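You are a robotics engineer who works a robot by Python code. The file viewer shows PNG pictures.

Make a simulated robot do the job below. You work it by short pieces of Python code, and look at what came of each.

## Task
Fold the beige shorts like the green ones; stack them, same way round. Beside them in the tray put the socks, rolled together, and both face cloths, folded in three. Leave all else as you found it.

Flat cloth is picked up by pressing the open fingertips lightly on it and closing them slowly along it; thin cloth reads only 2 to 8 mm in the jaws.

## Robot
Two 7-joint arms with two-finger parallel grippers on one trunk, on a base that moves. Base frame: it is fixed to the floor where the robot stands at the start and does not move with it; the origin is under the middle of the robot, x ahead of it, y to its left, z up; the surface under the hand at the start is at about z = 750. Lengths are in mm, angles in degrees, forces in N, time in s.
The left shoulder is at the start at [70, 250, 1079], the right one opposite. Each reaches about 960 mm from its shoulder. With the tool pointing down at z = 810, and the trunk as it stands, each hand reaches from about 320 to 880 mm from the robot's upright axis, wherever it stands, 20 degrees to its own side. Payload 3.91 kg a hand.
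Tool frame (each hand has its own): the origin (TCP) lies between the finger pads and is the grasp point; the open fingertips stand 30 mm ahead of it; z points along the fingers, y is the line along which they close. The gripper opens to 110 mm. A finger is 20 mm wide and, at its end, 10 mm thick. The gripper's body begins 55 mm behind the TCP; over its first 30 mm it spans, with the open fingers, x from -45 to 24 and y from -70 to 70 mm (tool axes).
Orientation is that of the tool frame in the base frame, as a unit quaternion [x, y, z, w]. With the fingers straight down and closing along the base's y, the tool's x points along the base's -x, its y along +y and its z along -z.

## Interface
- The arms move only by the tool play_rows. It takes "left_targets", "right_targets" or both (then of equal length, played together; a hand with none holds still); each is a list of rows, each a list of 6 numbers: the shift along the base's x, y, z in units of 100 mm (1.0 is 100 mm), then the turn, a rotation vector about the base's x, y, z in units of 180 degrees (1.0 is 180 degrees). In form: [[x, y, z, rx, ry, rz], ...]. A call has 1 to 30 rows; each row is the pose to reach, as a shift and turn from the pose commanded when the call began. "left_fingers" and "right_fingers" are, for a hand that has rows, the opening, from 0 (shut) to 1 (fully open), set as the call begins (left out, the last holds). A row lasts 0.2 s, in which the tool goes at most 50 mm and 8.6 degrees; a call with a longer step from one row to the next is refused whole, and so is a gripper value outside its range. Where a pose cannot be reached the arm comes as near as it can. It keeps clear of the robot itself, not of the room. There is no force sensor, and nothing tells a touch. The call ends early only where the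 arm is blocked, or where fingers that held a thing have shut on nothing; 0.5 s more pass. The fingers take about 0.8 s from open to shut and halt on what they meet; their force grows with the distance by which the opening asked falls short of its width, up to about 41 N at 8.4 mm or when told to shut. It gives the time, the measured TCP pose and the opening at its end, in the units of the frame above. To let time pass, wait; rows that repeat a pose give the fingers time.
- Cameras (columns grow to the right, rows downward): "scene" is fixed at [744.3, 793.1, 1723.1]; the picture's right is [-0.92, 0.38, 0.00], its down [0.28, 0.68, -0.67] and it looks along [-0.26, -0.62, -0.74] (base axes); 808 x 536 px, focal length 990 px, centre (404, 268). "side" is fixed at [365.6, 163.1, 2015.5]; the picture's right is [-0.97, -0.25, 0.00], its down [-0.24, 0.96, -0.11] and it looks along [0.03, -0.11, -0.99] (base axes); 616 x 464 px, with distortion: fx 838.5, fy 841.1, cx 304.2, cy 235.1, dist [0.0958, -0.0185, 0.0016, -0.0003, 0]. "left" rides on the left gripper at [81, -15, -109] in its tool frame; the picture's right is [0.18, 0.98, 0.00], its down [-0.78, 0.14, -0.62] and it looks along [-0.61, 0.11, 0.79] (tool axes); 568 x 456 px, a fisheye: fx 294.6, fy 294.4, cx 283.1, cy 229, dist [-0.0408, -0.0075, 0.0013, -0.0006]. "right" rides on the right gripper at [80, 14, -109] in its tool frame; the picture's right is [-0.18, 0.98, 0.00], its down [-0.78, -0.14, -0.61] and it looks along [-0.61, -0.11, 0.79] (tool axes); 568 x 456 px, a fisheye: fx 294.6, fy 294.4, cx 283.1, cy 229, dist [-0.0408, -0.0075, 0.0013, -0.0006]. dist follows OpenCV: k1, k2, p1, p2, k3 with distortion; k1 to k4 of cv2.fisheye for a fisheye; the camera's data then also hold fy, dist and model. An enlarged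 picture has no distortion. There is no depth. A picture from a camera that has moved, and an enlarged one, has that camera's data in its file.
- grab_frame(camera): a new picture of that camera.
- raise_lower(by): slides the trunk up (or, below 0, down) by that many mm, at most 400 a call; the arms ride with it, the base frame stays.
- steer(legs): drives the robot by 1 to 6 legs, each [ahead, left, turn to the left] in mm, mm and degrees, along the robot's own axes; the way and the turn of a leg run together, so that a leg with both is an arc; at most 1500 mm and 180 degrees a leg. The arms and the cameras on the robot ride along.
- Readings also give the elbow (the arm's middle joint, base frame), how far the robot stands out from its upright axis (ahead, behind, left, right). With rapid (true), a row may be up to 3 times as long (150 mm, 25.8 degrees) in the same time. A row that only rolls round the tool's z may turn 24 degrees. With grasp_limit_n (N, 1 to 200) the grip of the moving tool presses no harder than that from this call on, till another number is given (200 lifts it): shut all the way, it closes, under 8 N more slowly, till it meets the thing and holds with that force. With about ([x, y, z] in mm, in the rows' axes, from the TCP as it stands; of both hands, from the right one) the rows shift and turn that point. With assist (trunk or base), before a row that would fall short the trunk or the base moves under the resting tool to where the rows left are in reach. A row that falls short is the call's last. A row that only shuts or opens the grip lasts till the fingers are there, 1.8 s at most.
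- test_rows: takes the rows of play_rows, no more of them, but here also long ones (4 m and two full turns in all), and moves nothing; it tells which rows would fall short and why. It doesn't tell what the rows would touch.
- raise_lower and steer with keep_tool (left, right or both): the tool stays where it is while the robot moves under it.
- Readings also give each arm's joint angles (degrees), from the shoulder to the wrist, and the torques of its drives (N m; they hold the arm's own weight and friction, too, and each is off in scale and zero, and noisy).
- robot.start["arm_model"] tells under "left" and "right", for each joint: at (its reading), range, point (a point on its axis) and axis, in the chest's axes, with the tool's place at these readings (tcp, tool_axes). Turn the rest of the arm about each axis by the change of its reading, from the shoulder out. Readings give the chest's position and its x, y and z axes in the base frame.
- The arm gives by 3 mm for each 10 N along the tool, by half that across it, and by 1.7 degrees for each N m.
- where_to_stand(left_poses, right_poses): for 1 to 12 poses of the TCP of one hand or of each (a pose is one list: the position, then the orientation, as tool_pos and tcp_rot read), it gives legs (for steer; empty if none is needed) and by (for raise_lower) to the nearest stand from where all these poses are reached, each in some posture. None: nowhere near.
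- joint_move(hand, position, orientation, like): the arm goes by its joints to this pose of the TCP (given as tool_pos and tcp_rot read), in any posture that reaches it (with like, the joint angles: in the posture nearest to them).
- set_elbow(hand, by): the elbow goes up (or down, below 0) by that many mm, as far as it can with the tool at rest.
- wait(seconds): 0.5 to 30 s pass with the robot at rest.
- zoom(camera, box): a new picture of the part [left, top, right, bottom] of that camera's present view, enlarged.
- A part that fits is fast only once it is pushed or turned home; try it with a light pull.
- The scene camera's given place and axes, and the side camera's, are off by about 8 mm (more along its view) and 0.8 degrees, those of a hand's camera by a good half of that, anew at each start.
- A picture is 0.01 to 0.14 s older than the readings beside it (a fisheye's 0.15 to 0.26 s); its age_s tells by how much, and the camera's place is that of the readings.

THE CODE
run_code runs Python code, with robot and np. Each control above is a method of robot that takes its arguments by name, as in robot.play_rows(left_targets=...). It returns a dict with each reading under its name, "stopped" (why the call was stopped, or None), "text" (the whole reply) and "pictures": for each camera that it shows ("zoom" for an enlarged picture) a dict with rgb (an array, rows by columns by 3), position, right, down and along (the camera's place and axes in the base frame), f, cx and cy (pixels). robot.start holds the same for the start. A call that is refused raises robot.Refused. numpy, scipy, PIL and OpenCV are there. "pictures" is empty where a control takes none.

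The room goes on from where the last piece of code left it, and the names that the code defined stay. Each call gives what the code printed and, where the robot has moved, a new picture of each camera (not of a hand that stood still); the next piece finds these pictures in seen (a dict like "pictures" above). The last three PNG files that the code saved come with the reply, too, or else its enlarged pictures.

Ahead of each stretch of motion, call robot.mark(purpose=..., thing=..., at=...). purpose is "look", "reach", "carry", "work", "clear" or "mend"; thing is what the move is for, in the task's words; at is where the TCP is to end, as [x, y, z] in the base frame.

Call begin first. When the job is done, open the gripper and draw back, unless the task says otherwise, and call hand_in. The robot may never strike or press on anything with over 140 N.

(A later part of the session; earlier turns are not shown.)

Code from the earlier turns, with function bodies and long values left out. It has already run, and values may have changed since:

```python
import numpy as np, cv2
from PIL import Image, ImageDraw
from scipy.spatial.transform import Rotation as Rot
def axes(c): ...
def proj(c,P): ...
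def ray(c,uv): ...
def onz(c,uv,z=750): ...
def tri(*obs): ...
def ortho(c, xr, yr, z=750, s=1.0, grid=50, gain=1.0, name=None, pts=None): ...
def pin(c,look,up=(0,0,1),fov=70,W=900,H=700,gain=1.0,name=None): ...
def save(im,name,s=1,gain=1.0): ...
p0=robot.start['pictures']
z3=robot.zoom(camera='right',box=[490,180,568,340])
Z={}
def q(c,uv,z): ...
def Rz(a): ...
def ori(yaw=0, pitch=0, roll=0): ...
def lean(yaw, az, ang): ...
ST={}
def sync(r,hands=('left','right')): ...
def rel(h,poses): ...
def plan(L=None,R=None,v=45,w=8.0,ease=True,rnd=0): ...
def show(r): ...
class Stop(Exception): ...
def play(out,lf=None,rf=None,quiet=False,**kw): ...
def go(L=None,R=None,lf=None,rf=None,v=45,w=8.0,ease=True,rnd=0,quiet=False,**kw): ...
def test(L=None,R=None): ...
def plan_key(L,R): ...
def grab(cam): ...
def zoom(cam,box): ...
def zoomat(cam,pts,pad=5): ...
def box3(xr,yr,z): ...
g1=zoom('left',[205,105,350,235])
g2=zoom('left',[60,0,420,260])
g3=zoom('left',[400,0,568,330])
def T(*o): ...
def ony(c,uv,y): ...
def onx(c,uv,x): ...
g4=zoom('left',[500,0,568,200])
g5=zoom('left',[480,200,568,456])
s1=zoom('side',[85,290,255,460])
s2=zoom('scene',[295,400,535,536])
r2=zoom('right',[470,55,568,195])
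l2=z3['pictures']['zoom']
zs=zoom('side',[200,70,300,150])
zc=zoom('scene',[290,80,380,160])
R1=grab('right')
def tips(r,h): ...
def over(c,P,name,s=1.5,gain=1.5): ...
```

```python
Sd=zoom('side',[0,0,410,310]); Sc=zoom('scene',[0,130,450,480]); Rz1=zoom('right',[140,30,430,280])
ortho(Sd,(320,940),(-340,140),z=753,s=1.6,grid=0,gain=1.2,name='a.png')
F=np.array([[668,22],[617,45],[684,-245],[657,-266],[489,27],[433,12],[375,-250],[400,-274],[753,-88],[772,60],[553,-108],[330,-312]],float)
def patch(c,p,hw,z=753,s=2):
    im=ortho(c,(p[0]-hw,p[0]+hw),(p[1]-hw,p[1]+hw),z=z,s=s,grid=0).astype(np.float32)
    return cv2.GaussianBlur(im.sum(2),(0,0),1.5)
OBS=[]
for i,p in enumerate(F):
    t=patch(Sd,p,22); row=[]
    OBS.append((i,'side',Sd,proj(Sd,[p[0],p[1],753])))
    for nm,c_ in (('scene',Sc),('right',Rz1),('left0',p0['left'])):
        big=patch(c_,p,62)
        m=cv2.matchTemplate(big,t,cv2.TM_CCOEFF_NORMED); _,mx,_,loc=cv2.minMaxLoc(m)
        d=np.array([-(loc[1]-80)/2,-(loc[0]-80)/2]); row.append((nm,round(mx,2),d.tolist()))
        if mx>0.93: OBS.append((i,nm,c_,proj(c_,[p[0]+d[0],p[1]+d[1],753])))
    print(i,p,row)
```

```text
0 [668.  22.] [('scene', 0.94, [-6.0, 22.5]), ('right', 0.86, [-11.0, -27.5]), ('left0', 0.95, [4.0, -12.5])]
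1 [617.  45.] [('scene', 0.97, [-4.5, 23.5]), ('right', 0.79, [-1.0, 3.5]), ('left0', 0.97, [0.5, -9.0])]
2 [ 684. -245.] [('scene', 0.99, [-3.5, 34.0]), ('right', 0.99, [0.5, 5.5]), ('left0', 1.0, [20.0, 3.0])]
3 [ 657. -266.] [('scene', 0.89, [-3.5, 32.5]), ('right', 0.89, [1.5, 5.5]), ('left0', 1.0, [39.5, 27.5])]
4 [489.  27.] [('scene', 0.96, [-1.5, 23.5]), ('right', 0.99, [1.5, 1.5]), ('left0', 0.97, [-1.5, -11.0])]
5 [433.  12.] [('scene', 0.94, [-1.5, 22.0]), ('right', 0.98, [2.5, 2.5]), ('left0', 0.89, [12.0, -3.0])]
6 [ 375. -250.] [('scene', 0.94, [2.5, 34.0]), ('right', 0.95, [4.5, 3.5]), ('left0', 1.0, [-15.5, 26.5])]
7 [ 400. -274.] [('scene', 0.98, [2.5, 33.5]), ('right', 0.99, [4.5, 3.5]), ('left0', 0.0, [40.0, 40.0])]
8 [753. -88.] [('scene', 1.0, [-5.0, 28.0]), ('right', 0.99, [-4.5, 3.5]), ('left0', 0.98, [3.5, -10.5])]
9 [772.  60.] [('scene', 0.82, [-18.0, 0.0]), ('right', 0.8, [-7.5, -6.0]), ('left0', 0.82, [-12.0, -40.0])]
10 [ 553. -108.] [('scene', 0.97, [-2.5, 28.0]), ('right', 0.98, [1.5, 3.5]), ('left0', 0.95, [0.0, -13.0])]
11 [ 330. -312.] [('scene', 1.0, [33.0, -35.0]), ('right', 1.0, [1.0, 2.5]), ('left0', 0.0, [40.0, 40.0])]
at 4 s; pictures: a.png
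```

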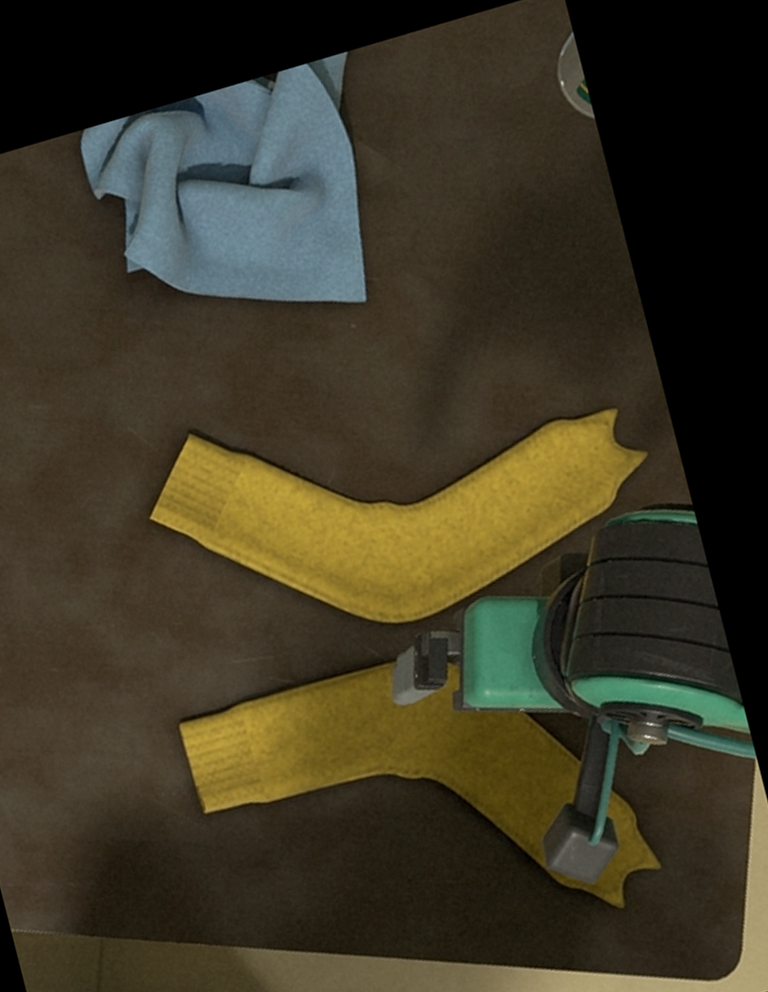

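```python
from scipy.optimize import least_squares
good={'scene':[0,1,2,4,5,6,7,8,10],'right':[2,4,5,6,7,8,10],'left0':[0,1,4,8,10],'side':[0,1,2,4,5,6,7,8,10]}
O=[(('t',i),nm.replace('left0','left'),c_,uv,1.0 if nm!='left0' else 2.0) for i,nm,c_,uv in OBS if i in good[nm]]
def px(uv,s): return (np.array(uv,float)+0.5)/s-0.5
# heap features
H={'A':[('side',s1,(593,171),1.8),('scene',s2,(401,225),1.4),('right',r2,(476,864),1.8),('left',l2,(152,336),1)],
   'B':[('side',s1,(387,319),1.8),('scene',s2,(297,496),1.4),('left',l2,(275,459),1),('right',r2,(529,922),1.8)],
   'W':[('side',s1,(341,632),1.8),('left',l2,(444,458),1)],
   'C':[('side',s1,(572,61),1.8),('scene',s2,(289,249),1.4),('left',l2,(140,356),1),('right',r2,(358,889),1.8)]}
for k,l in H.items():
    for nm,c_,uv,s in l: O.append((('h',k),nm,c_,px(uv,s),2.5))
def toolpt(r,h,v): return np.array(r[h+'_tool_pos'])+Rot.from_quat(r[h+'_tcp_rot']).apply(v)
S0=robot.start
K=[('side',zs,px((499,549),1.5),toolpt(ST,'right',[0,65,30]),2.5),('scene',zc,px((659,709),1.5),toolpt(ST,'right',[0,65,30]),2.5),('scene',zc,px((252,131),1.5),toolpt(ST,'right',[-10,-55,30]),2.5)]
for uv,v in [((753,323),[10,55,30]),((754,387),[-10,55,30]),((364,386),[10,-55,30]),((387,439),[-10,-55,30])]: K.append(('right',R1,px(uv,2),toolpt(ST,'right',v),0.7))
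for uv,v in [((341,315),[10,-55,30]),((343,365),[-10,-55,30]),((751,381),[10,55,30]),((730,432),[-10,55,30])]: K.append(('left',p0['left'],px(uv,2),toolpt(S0,'left',v),0.7))
CAL={k:np.zeros(6) for k in ('side','scene','left','right')}
def fix(c,nm,cal=None):
    x=(cal or CAL)[nm]; A=axes(c); d=dict(c)
    d['position']=np.array(c['position'])+x[:3]@A
    A2=Rot.from_rotvec(np.radians(x[3:])).as_matrix().T@A
    d['right'],d['down'],d['along']=A2; return d
def BA(O,K):
    keys=sorted({o[0] for o in O}); names=list(CAL)
    X0=[tri(*[(o[2],o[3]) for o in O if o[0]==k])[0] for k in keys]
    def res(x):
        cal={n:x[6*i:6*i+6] for i,n in enumerate(names)}; zt=x[24]; P=dict(zip(keys,x[25:].reshape(-1,3))); e=[]
        for n in names:
            sp,sr=((5,0.5) if n in('side','scene') else (2.8,0.3))
            e+=list(cal[n][:3]/np.array([sp,sp,sp*1.6]))+list(cal[n][3:]/sr)
        e.append((zt-753)/5)
        for k in keys:
            if k[0]=='t': e.append((P[k][2]-zt)/1.5)
        for k,nm,c_,uv,sg in O:
            c2=fix(c_,nm,cal); d=ray(c2,uv); v=P[k]-c2['position']; e+=list((v-d*(v@d))/sg)
        for nm,c_,uv,Pk,sg in K:
            c2=fix(c_,nm,cal); d=ray(c2,uv); v=Pk-c2['position']; e+=list((v-d*(v@d))/sg)
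        return np.array(e)
    s=least_squares(res,np.r_[np.zeros(24),753,np.ravel(X0)],loss='soft_l1',f_scale=1.5)
    for i,n in enumerate(names): CAL[n]=s.x[6*i:6*i+6]; print(n,CAL[n].round(2))
    print('zt',s.x[24].round(1),'cost',s.cost,len(s.fun))
    return dict(zip(keys,s.x[25:].reshape(-1,3)))
P=BA(O,K)
for k,v in P.items(): print(k,v.round(1))
```

```text
side [-0.9  -1.93 36.75  0.05 -0.7   0.62]
scene [-13.3   -3.93  22.97   0.64  -0.34   1.15]
left [ 7.64  5.61  8.35  2.5   0.09 -3.19]
right [ 1.57 -6.17 -0.92 -2.39  0.15  1.07]
zt 767.6 cost 768.5902930436324 199
('h', 'A') [553.5 196.2 815.8]
('h', 'B') [599.9 249.8 812.1]
('h', 'C') [573.2 167.  776.1]
('h', 'W') [583.2 295.2 996.1]
('t', 0) [673.2  21.8 768.5]
('t', 1) [624.2  44.7 767.3]
('t', 2) [ 687.1 -235.4  768.1]
('t', 4) [500.5  28.  767.1]
('t', 5) [446.6  14.2 767.4]
('t', 6) [ 389.2 -234.9  767.1]
('t', 7) [ 413.1 -258.6  767.5]
('t', 8) [755.7 -84.6 768.1]
('t', 10) [ 561.2 -101.9  768.1]
at 4 s; pictures: none, as the robot has not moved
```

```python
O=[o for o in O if o[2] is not l2]
for k,uv in (('A',(287,161)),('B',(374,247)),('W',(550,242)),('C',(268,178))): O.append((('h',k),'left',p0['left'],px(uv,2),2.5))
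P=BA(O,K)
for k,v in P.items(): print(k,v.round(1))
for k,nm,c_,uv,sg in O:
    c2=fix(c_,nm); d=ray(c2,uv); v=P[k]-c2['position']; e=np.linalg.norm(v-d*(v@d))
    if e>2: print(k,nm,e.round(1))
for nm,c_,uv,Pk,sg in K:
    c2=fix(c_,nm); d=ray(c2,uv); v=Pk-c2['position']; print(nm,(v-d*(v@d)).round(1))
```

```text
side [ 0.02  1.15  7.28 -0.09 -0.23 -0.32]
scene [-3.46  2.49 -6.34  0.66 -0.37  0.11]
left [4.57 1.   7.83 0.03 0.35 0.06]
right [ 1.74 -1.39 -1.18 -0.5   0.15  0.11]
zt 753.0 cost 24.108091096097063 199
('h', 'A') [543.7 207.5 798.8]
('h', 'B') [591.3 263.  794.4]
('h', 'C') [563.8 176.4 757. ]
('h', 'W') [588.1 358.9 754.3]
('t', 0) [670.3  27.4 754.3]
('t', 1) [619.7  50.3 753. ]
('t', 2) [ 688.7 -237.7  752.3]
('t', 4) [492.7  31.5 753. ]
('t', 5) [437.1  16.5 754.3]
('t', 6) [ 381.  -243.8  752.4]
('t', 7) [ 406.2 -267.8  752.8]
('t', 8) [756.4 -81.6 751.7]
('t', 10) [ 556.9 -102.   753.1]
('h', 'C') side 2.2
('h', 'C') scene 2.1
('h', 'A') left 2.1
side [-0.6  1.  -0.2]
scene [ 0.2 -1.1  1.2]
scene [ 0.3 -0.2  0.2]
right [ 0.  -0.1 -0. ]
right [-0.5 -0.1 -0.3]
right [-0.1  0.3 -0.1]
right [0.3 0.1 0.1]
left [-0.7  0.1 -0.4]
left [3.1 0.4 1.7]
left [-1.4  0.1 -0.6]
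left [ 0.7 -0.2  0.3]
at 4 s; pictures: none, as the robot has not moved
```

```python
def Zm(cam,box): return fix(zoom(cam,box),cam)
def G(cam): return fix(grab(cam),cam)
def enh(c,name,s=1.5,lo=40,hi=170):
    im=c['rgb'] if isinstance(c,dict) else c
    im=cv2.GaussianBlur(im,(0,0),0.7)
    im=np.clip((im.astype(float)-lo)/(hi-lo)*255,0,255).astype(np.uint8); save(im,name,s=s)
h1=Zm('side',[90,335,190,425]); enh(h1,'a.png',1.7,30,160)
h2=Zm('side',[110,295,215,375]); enh(h2,'b.png',1.7,30,160)
h3=Zm('scene',[300,447,435,536]); enh(h3,'c.png',1.4,20,140)
```

```text
at 4 s; pictures: a.png, b.png, c.png
```

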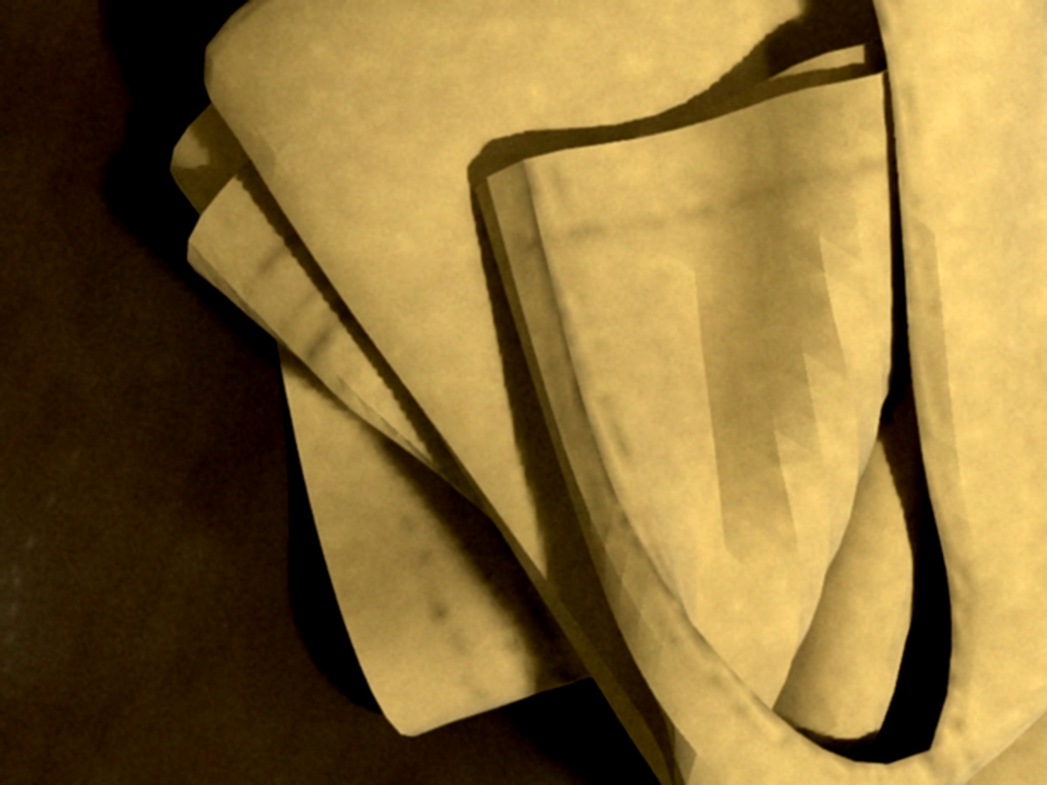

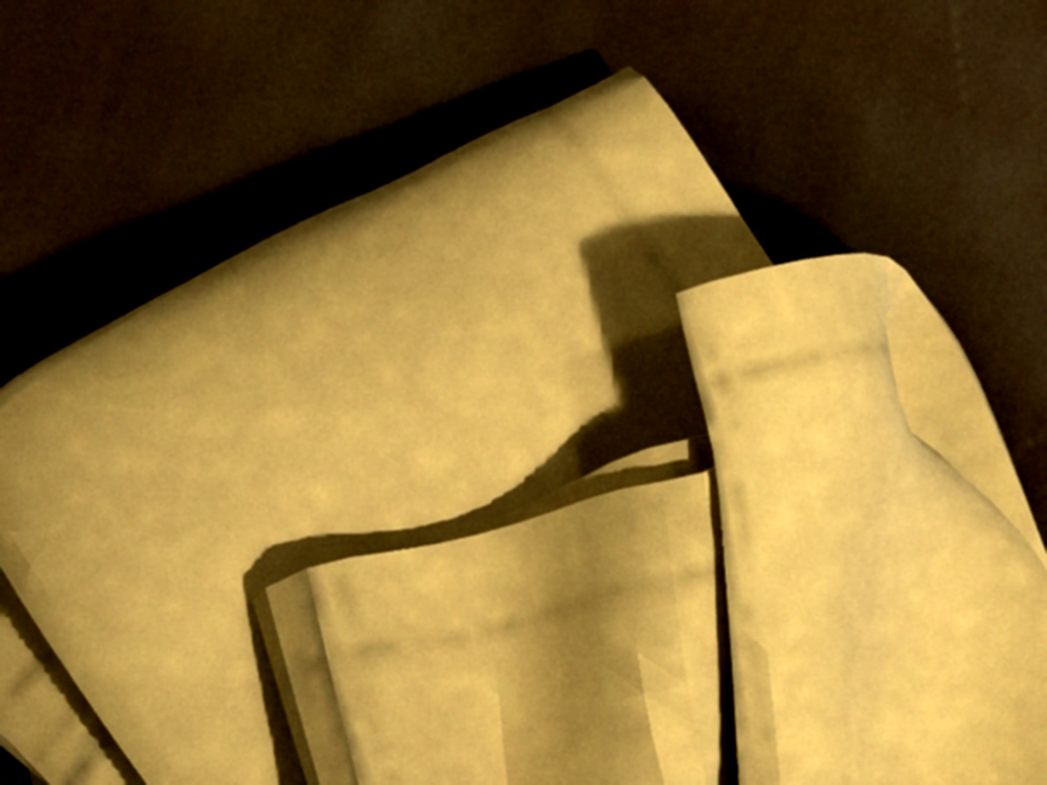

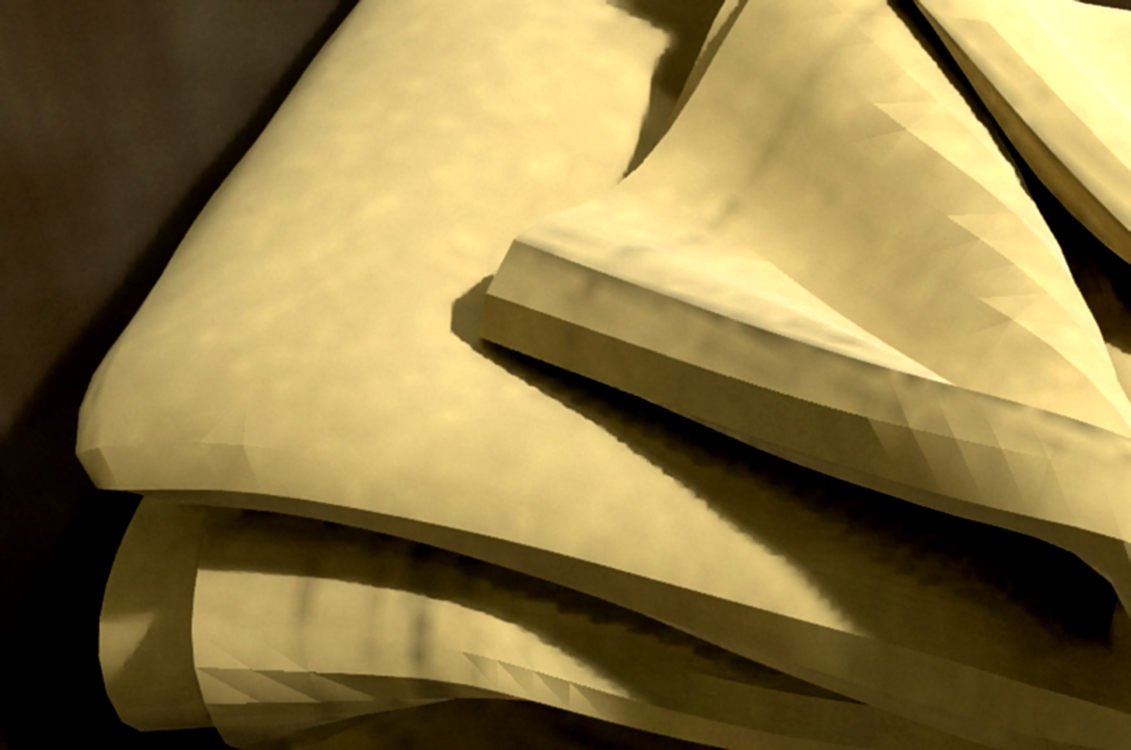

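```python
robot.mark(purpose='reach',thing='beige shorts',at=[580,190,790])
r=robot.raise_lower(by=110); sync(r); show(r)
r=robot.steer(legs=[[10,150,0]]); sync(r); show(r)
L2=G('left')
g6=fix(zoomat('left',box3((650,920),(940,1220),760)),'left'); save(g6,'a.png',s=1.8,gain=1.8)
```

```text
left [ 620.4  809.6 1170.1] err [0. 0. 0.] 0.0 w 110.0 q [110, 63, -95, 42, 75, -88, 31] elb [256, 598, 1256]
right [ 489.2 -114.8 1119.3] err [0. 0. 0.] 0.0 w 110.0 q [101, 36, -84, 114, -76, 98, -101] elb [396, -472, 1257]
t 5.5 base [2.6, -0.9, 0.2] chest z 1189.3 stopped None
left [ 629.5  960.4 1171.6] err [0. 0. 0.] 0.0 w 110.0 q [110, 63, -95, 42, 75, -88, 32] elb [265, 751, 1257]
right [ 498.2   36.2 1120.1] err [0. 0. 0.] 0.0 w 110.0 q [101, 37, -84, 114, -76, 98, -101] elb [405, -321, 1257]
t 7.5 base [8.3, 149.6, -0.0] chest z 1189.4 stopped None
at 7 s; pictures: scene, right, left, side, a.png
```

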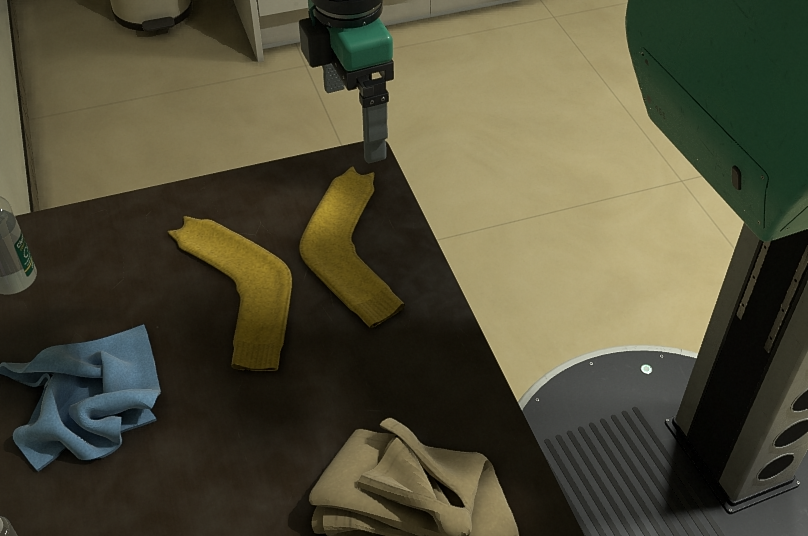

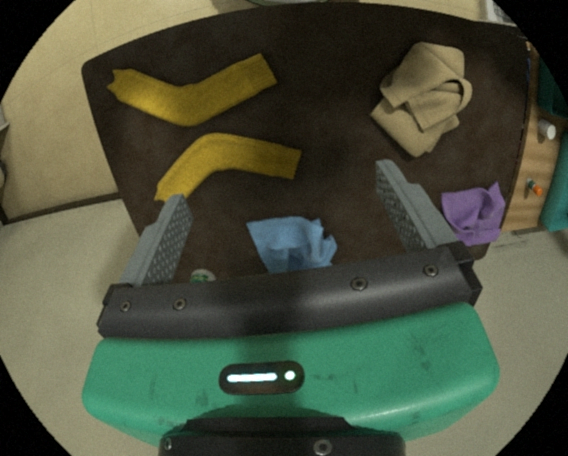

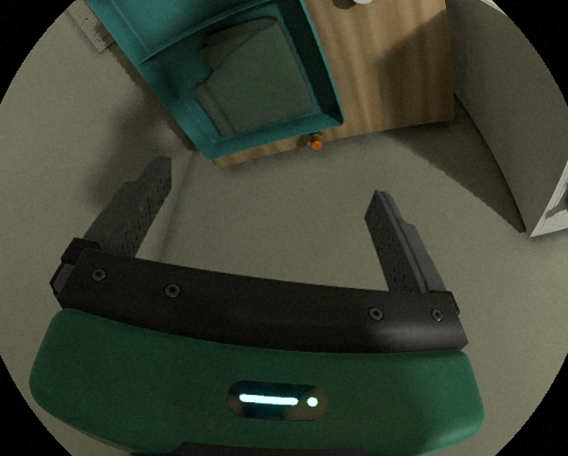

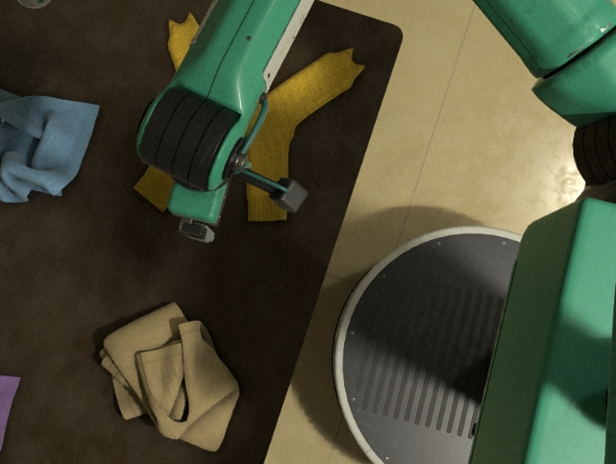

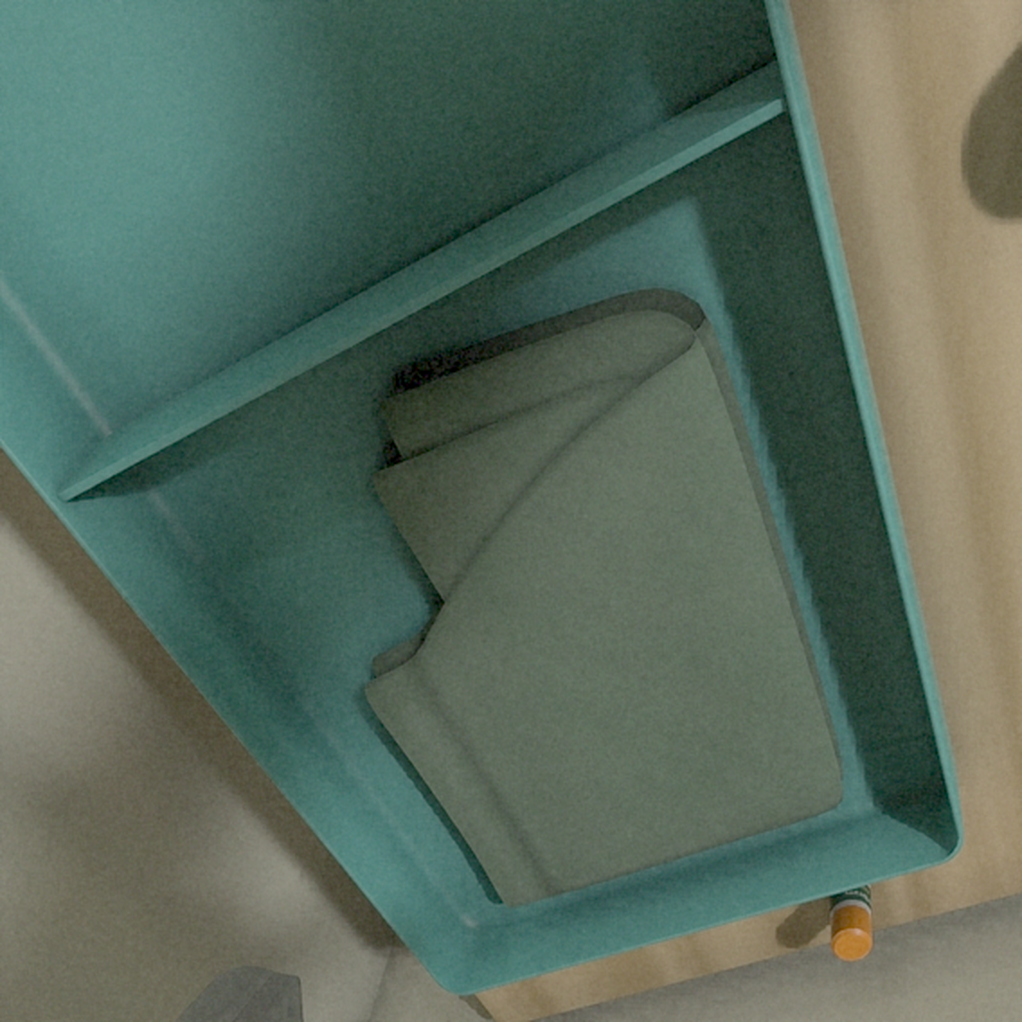

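```python
g1f=fix(g1,'left'); g2f=fix(g2,'left'); cf=fix(Z['c'],'left')
def T(*o):
    P_,e=tri(*[(c_,px(uv,s)) for c_,uv,s in o]); return P_.round(),e
GP={}
for nm,a,b in [('waist side corner',(145,628),(366,686)),('waist centre',(338,872),(508,906)),('fold centre',(900,768),(842,800)),('fold side',(722,279),(697,330)),('hem outer top',(193,399),(374,473)),('hem outer low',(216,325),(382,402)),('divider near',(893,112),(783,104)),('rim far corner',(245,1000),(455,995)),('orange',(905,950),(851,943))]:
    GP[nm]=T((g1f,a,1.8),(g6,b,1.8)); print(nm,GP[nm])
print('rim left near',T((g2f,(870,755),1.8),(g6,(960,848),1.8),(cf,(790,755),1.5)))
print('div far',T((g2f,(610,672),1.8),(g6,(62,498),1.8),(cf,(432,848),1.5)))
print('rim near',T((g2f,(768,355),1.8),(cf,(500,685),1.5)))
print('rim right far',onz(g2f,px((462,532),1.8),805))
ortho(g6,(600,960),(880,1250),z=765,s=2.6,grid=50,gain=1.9,name='a.png')
R2=G('right'); ortho(R2,(320,1000),(-350,800),z=753,s=1.0,grid=50,gain=1.4,name='b.png')
r3=Zm('right',[365,35,480,165]); enh(r3,'c.png',1.8,20,170)
```

```text
waist side corner (array([ 858., 1028.,  782.]), [0.3, 0.3])
waist centre (array([ 871., 1157.,  781.]), [0.4, 0.4])
fold centre (array([ 679., 1165.,  784.]), [0.3, 0.3])
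fold side (array([664., 974., 787.]), [0.4, 0.4])
hem outer top (array([799., 964., 779.]), [0.1, 0.1])
hem outer low (array([782., 948., 779.]), [0.1, 0.1])
divider near (array([615., 934., 810.]), [0.1, 0.1])
rim far corner (array([ 919., 1180.,  808.]), [0.5, 0.5])
orange (array([ 698., 1233.,  804.]), [0.5, 0.5])
rim left near (array([ 630., 1195.,  809.]), [1.7, 1.1, 2.1])
div far (array([901., 915., 804.]), [5.5, 2.8, 2.9])
rim near (array([604., 754., 808.]), [1.1, 1.1])
rim right far [890.43234679 736.82996496 805.        ]
at 7 s; pictures: a.png, b.png, c.png
```

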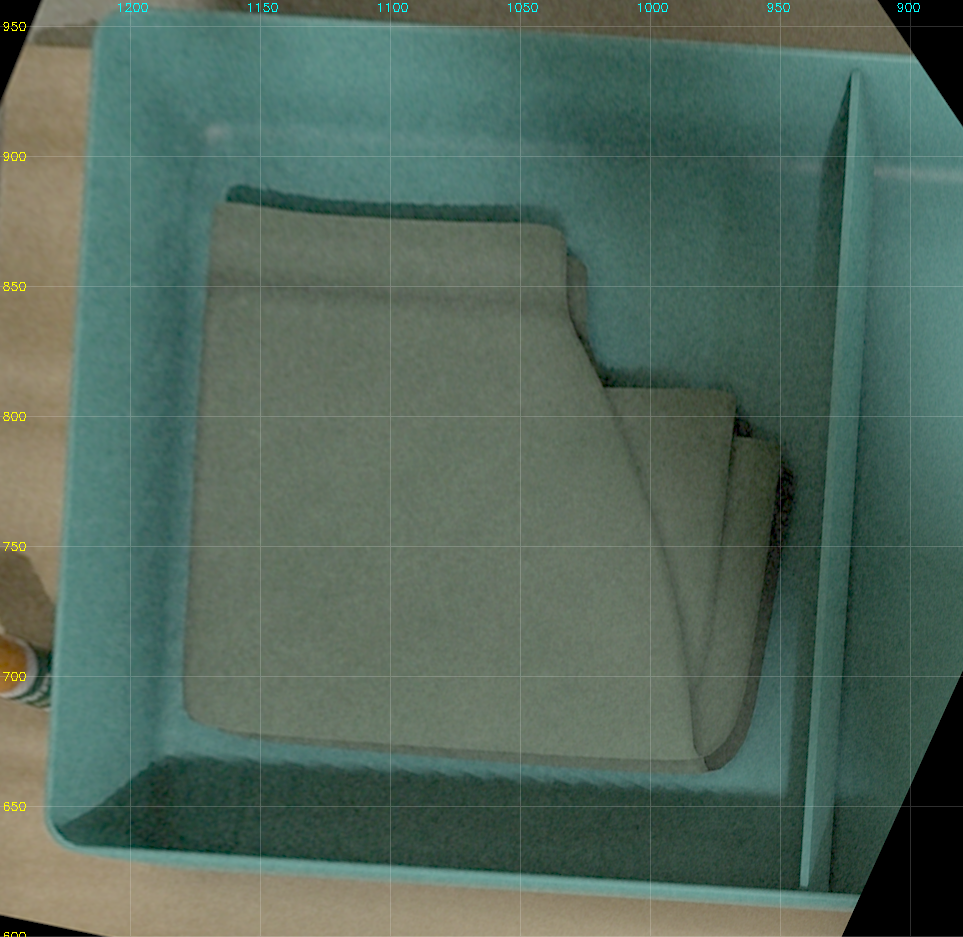

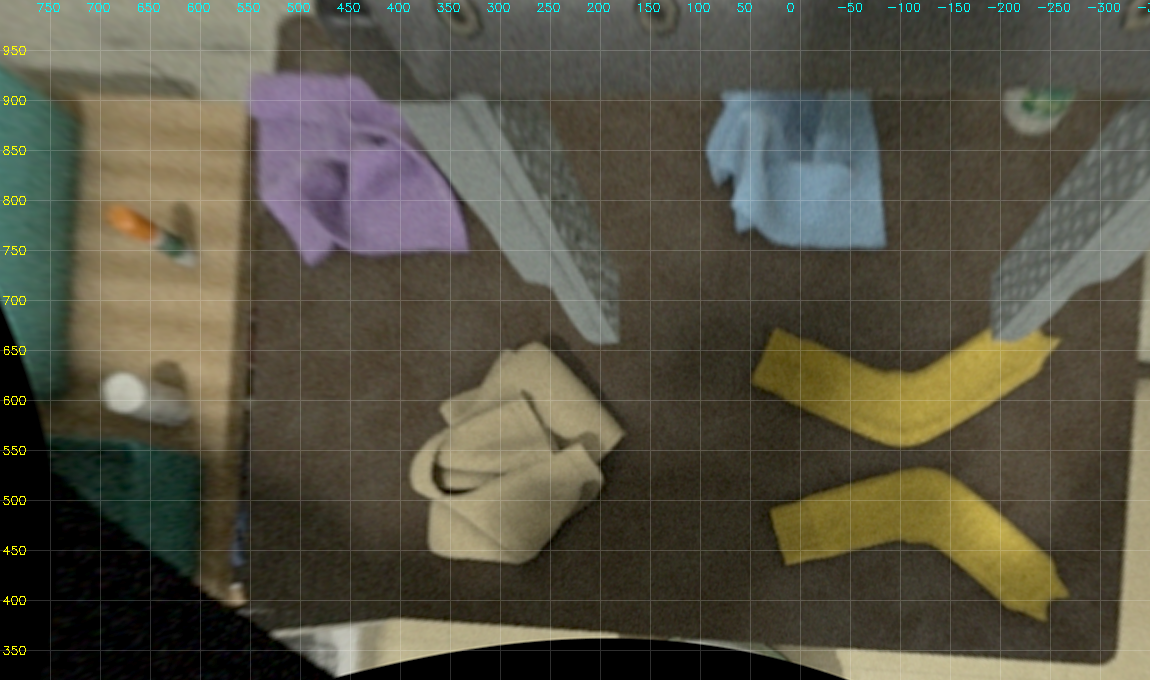

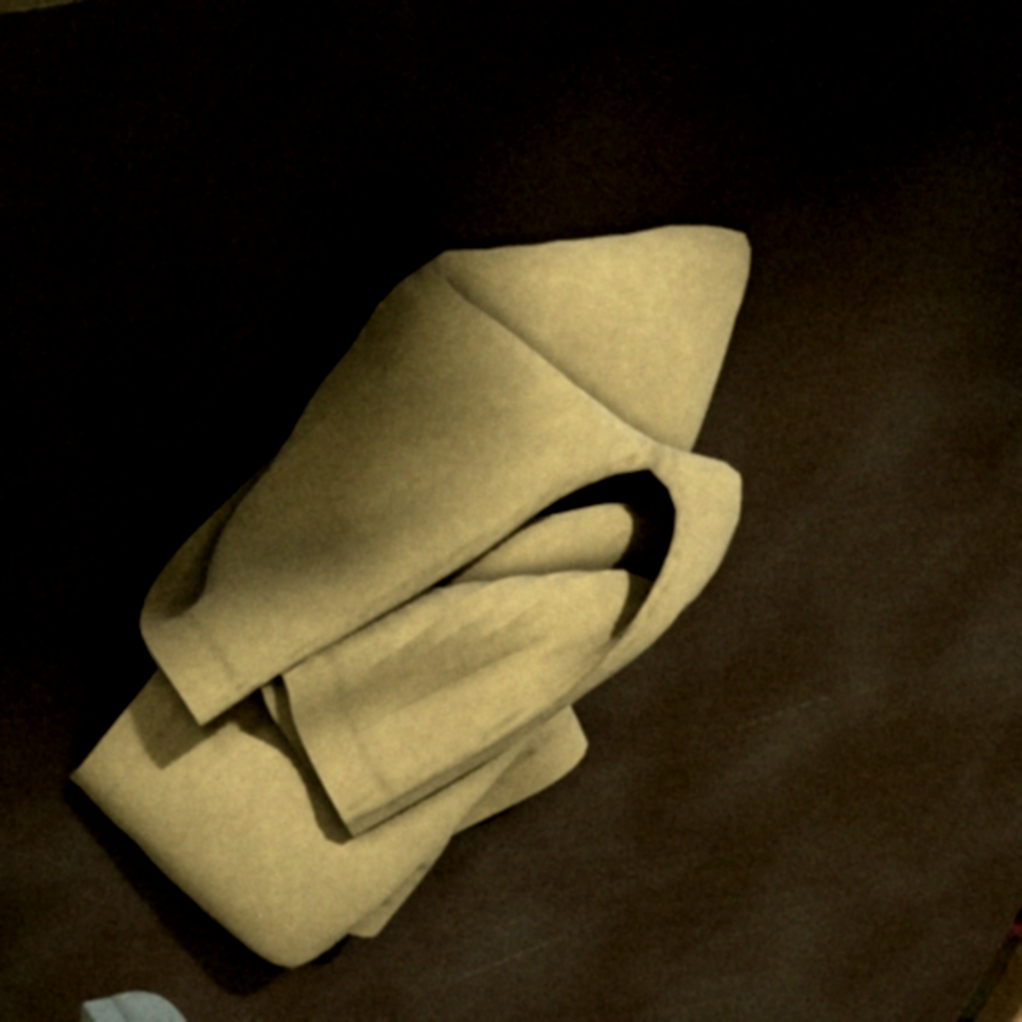

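```python
g7=fix(zoomat('left',box3((760,875),(940,1045),775),pad=2),'left'); enh(g7,'a.png',1.8,5,85)
g8=fix(zoomat('left',box3((655,770),(935,1020),775),pad=2),'left'); enh(g8,'b.png',1.8,5,85)
enh(g1['rgb'][80:400,60:430],'c.png',2.8,5,85)
```

```text
at 7 s; pictures: a.png, b.png, c.png
```

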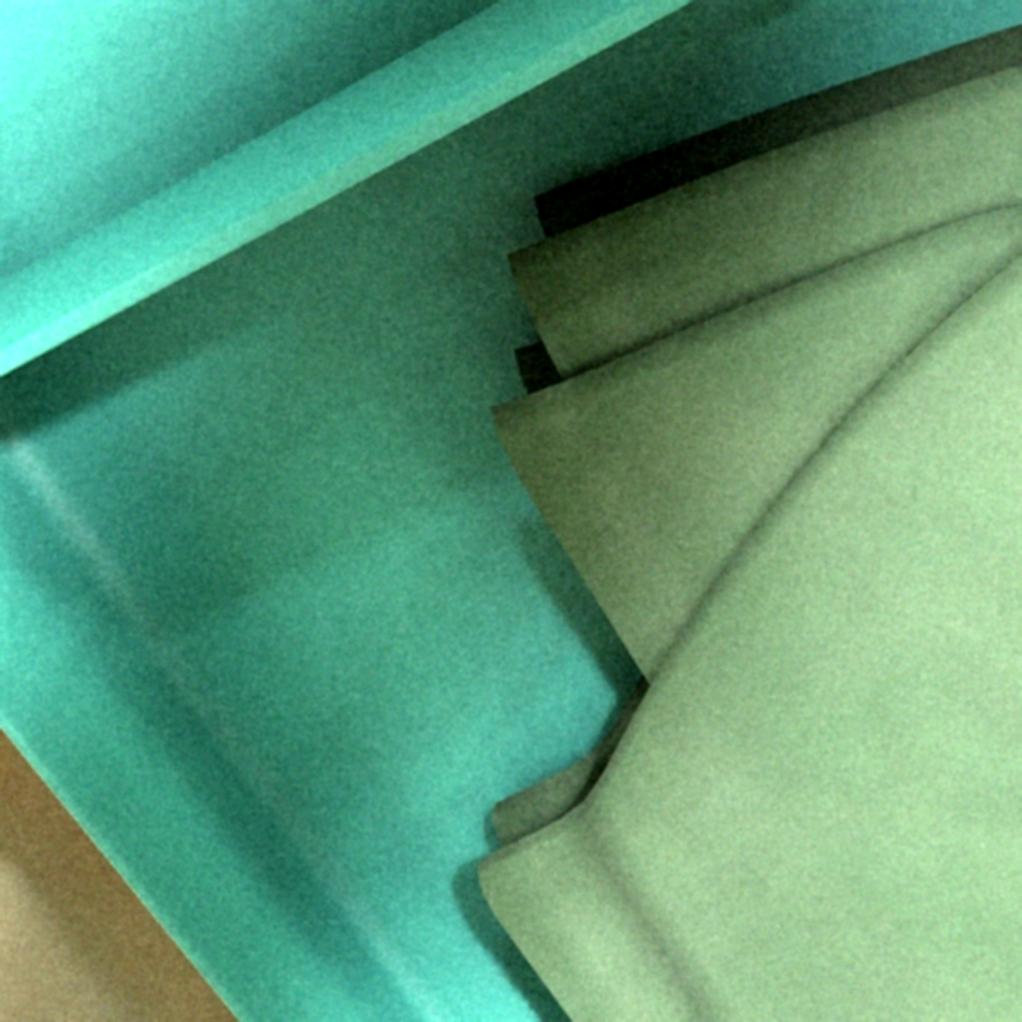

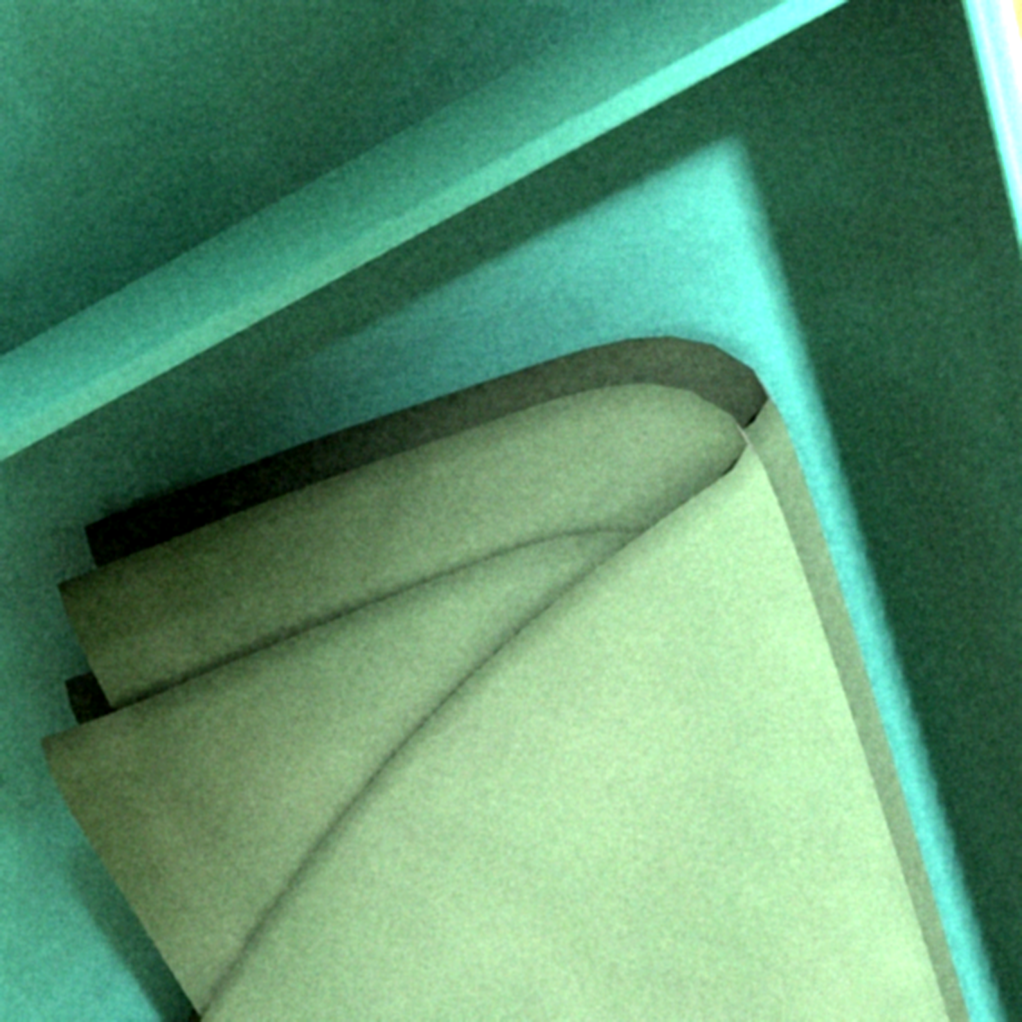

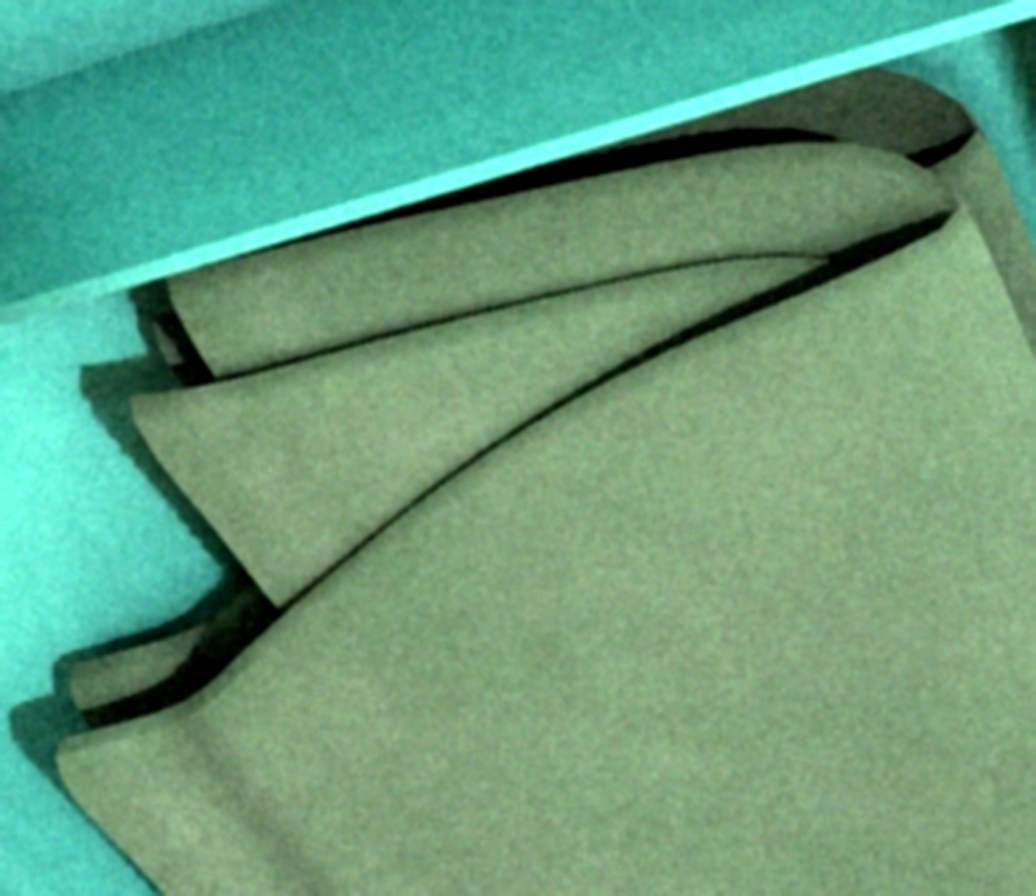

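```python
robot.mark(purpose='reach',thing='beige shorts',at=[660,400,960])
r=go(L=[([660,400,960],ori(-70))])
robot.mark(purpose='reach',thing='beige shorts',at=[568,190,900])
r=robot.joint_move(hand='right',position=[568,190,900],orientation=list(ori(44).as_quat()),like=[100,45,-85,100,104,-98,30]); sync(r,('right',)); show(r)
```

```text
left [659.1 400.5 959.9] err [-0.9  0.5 -0.1] 0.2 w 110.0 q [92, 42, -99, 89, 92, -83, -23] elb [390, 655, 1198]
right [ 498.3   35.5 1120. ] err [ 0.1 -0.7 -0.1] 0.0 w 110.0 q [102, 36, -84, 114, -76, 98, -101] elb [406, -320, 1257]
t 11.9 base [8.3, 149.4, -0.0] chest z 1187.6 stopped None
left [659.3 401.1 958.9] err [-0.7  1.1 -1.1] 0.2 w 110.0 q [92, 42, -99, 89, 92, -83, -23] elb [390, 655, 1199]
right [568.3 190.3 900.3] err [0. 0. 0.] 0.0 w 110.0 q [80, 13, -92, 90, 80, -86, 34] elb [468, -168, 1123]
t 17.2 base [8.3, 149.4, -0.0] chest z 1188.9 stopped None
at 17 s; pictures: scene, right, left, side
```

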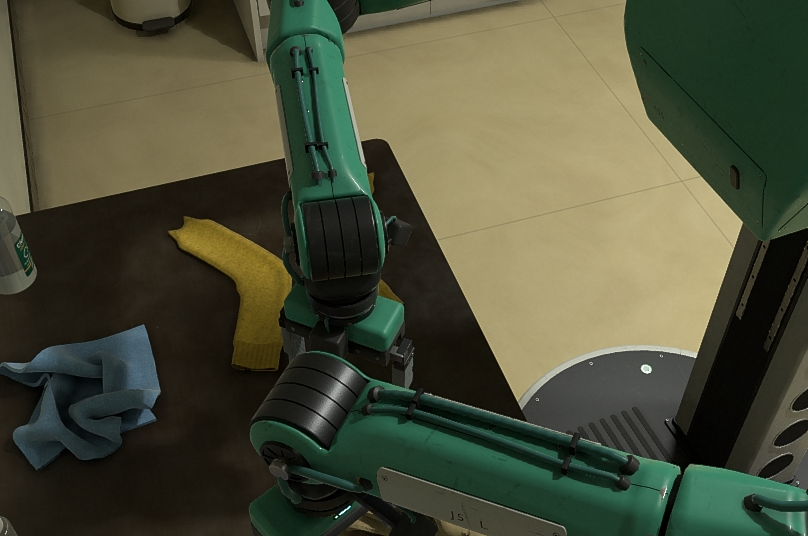

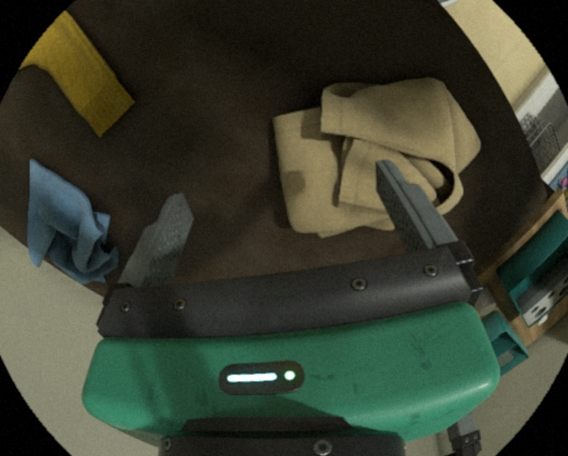

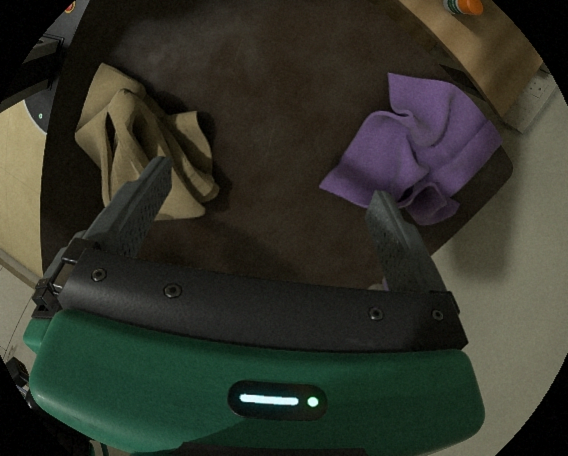

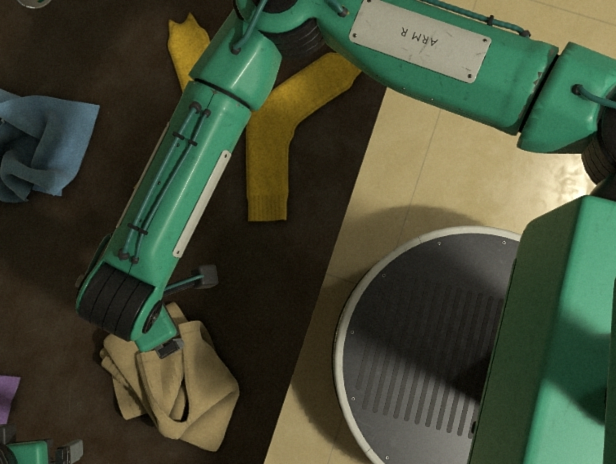

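```python
r4=Zm('right',[260,70,400,245]); enh(r4,'a.png',1.8,10,170)
l4=Zm('left',[70,55,230,225]); enh(l4,'b.png',1.8,5,140)
l5=Zm('left',[150,100,230,225]); enh(l5,'c.png',1.8,5,140)
print(onz(r4,proj(r4,P[('h','C')]),757),proj(r4,P[('h','C')])*1.8)
```

```text
[563.82712777 176.42780663 757.        ] [157.74388996 346.89836421]
at 17 s; pictures: a.png, b.png, c.png
```

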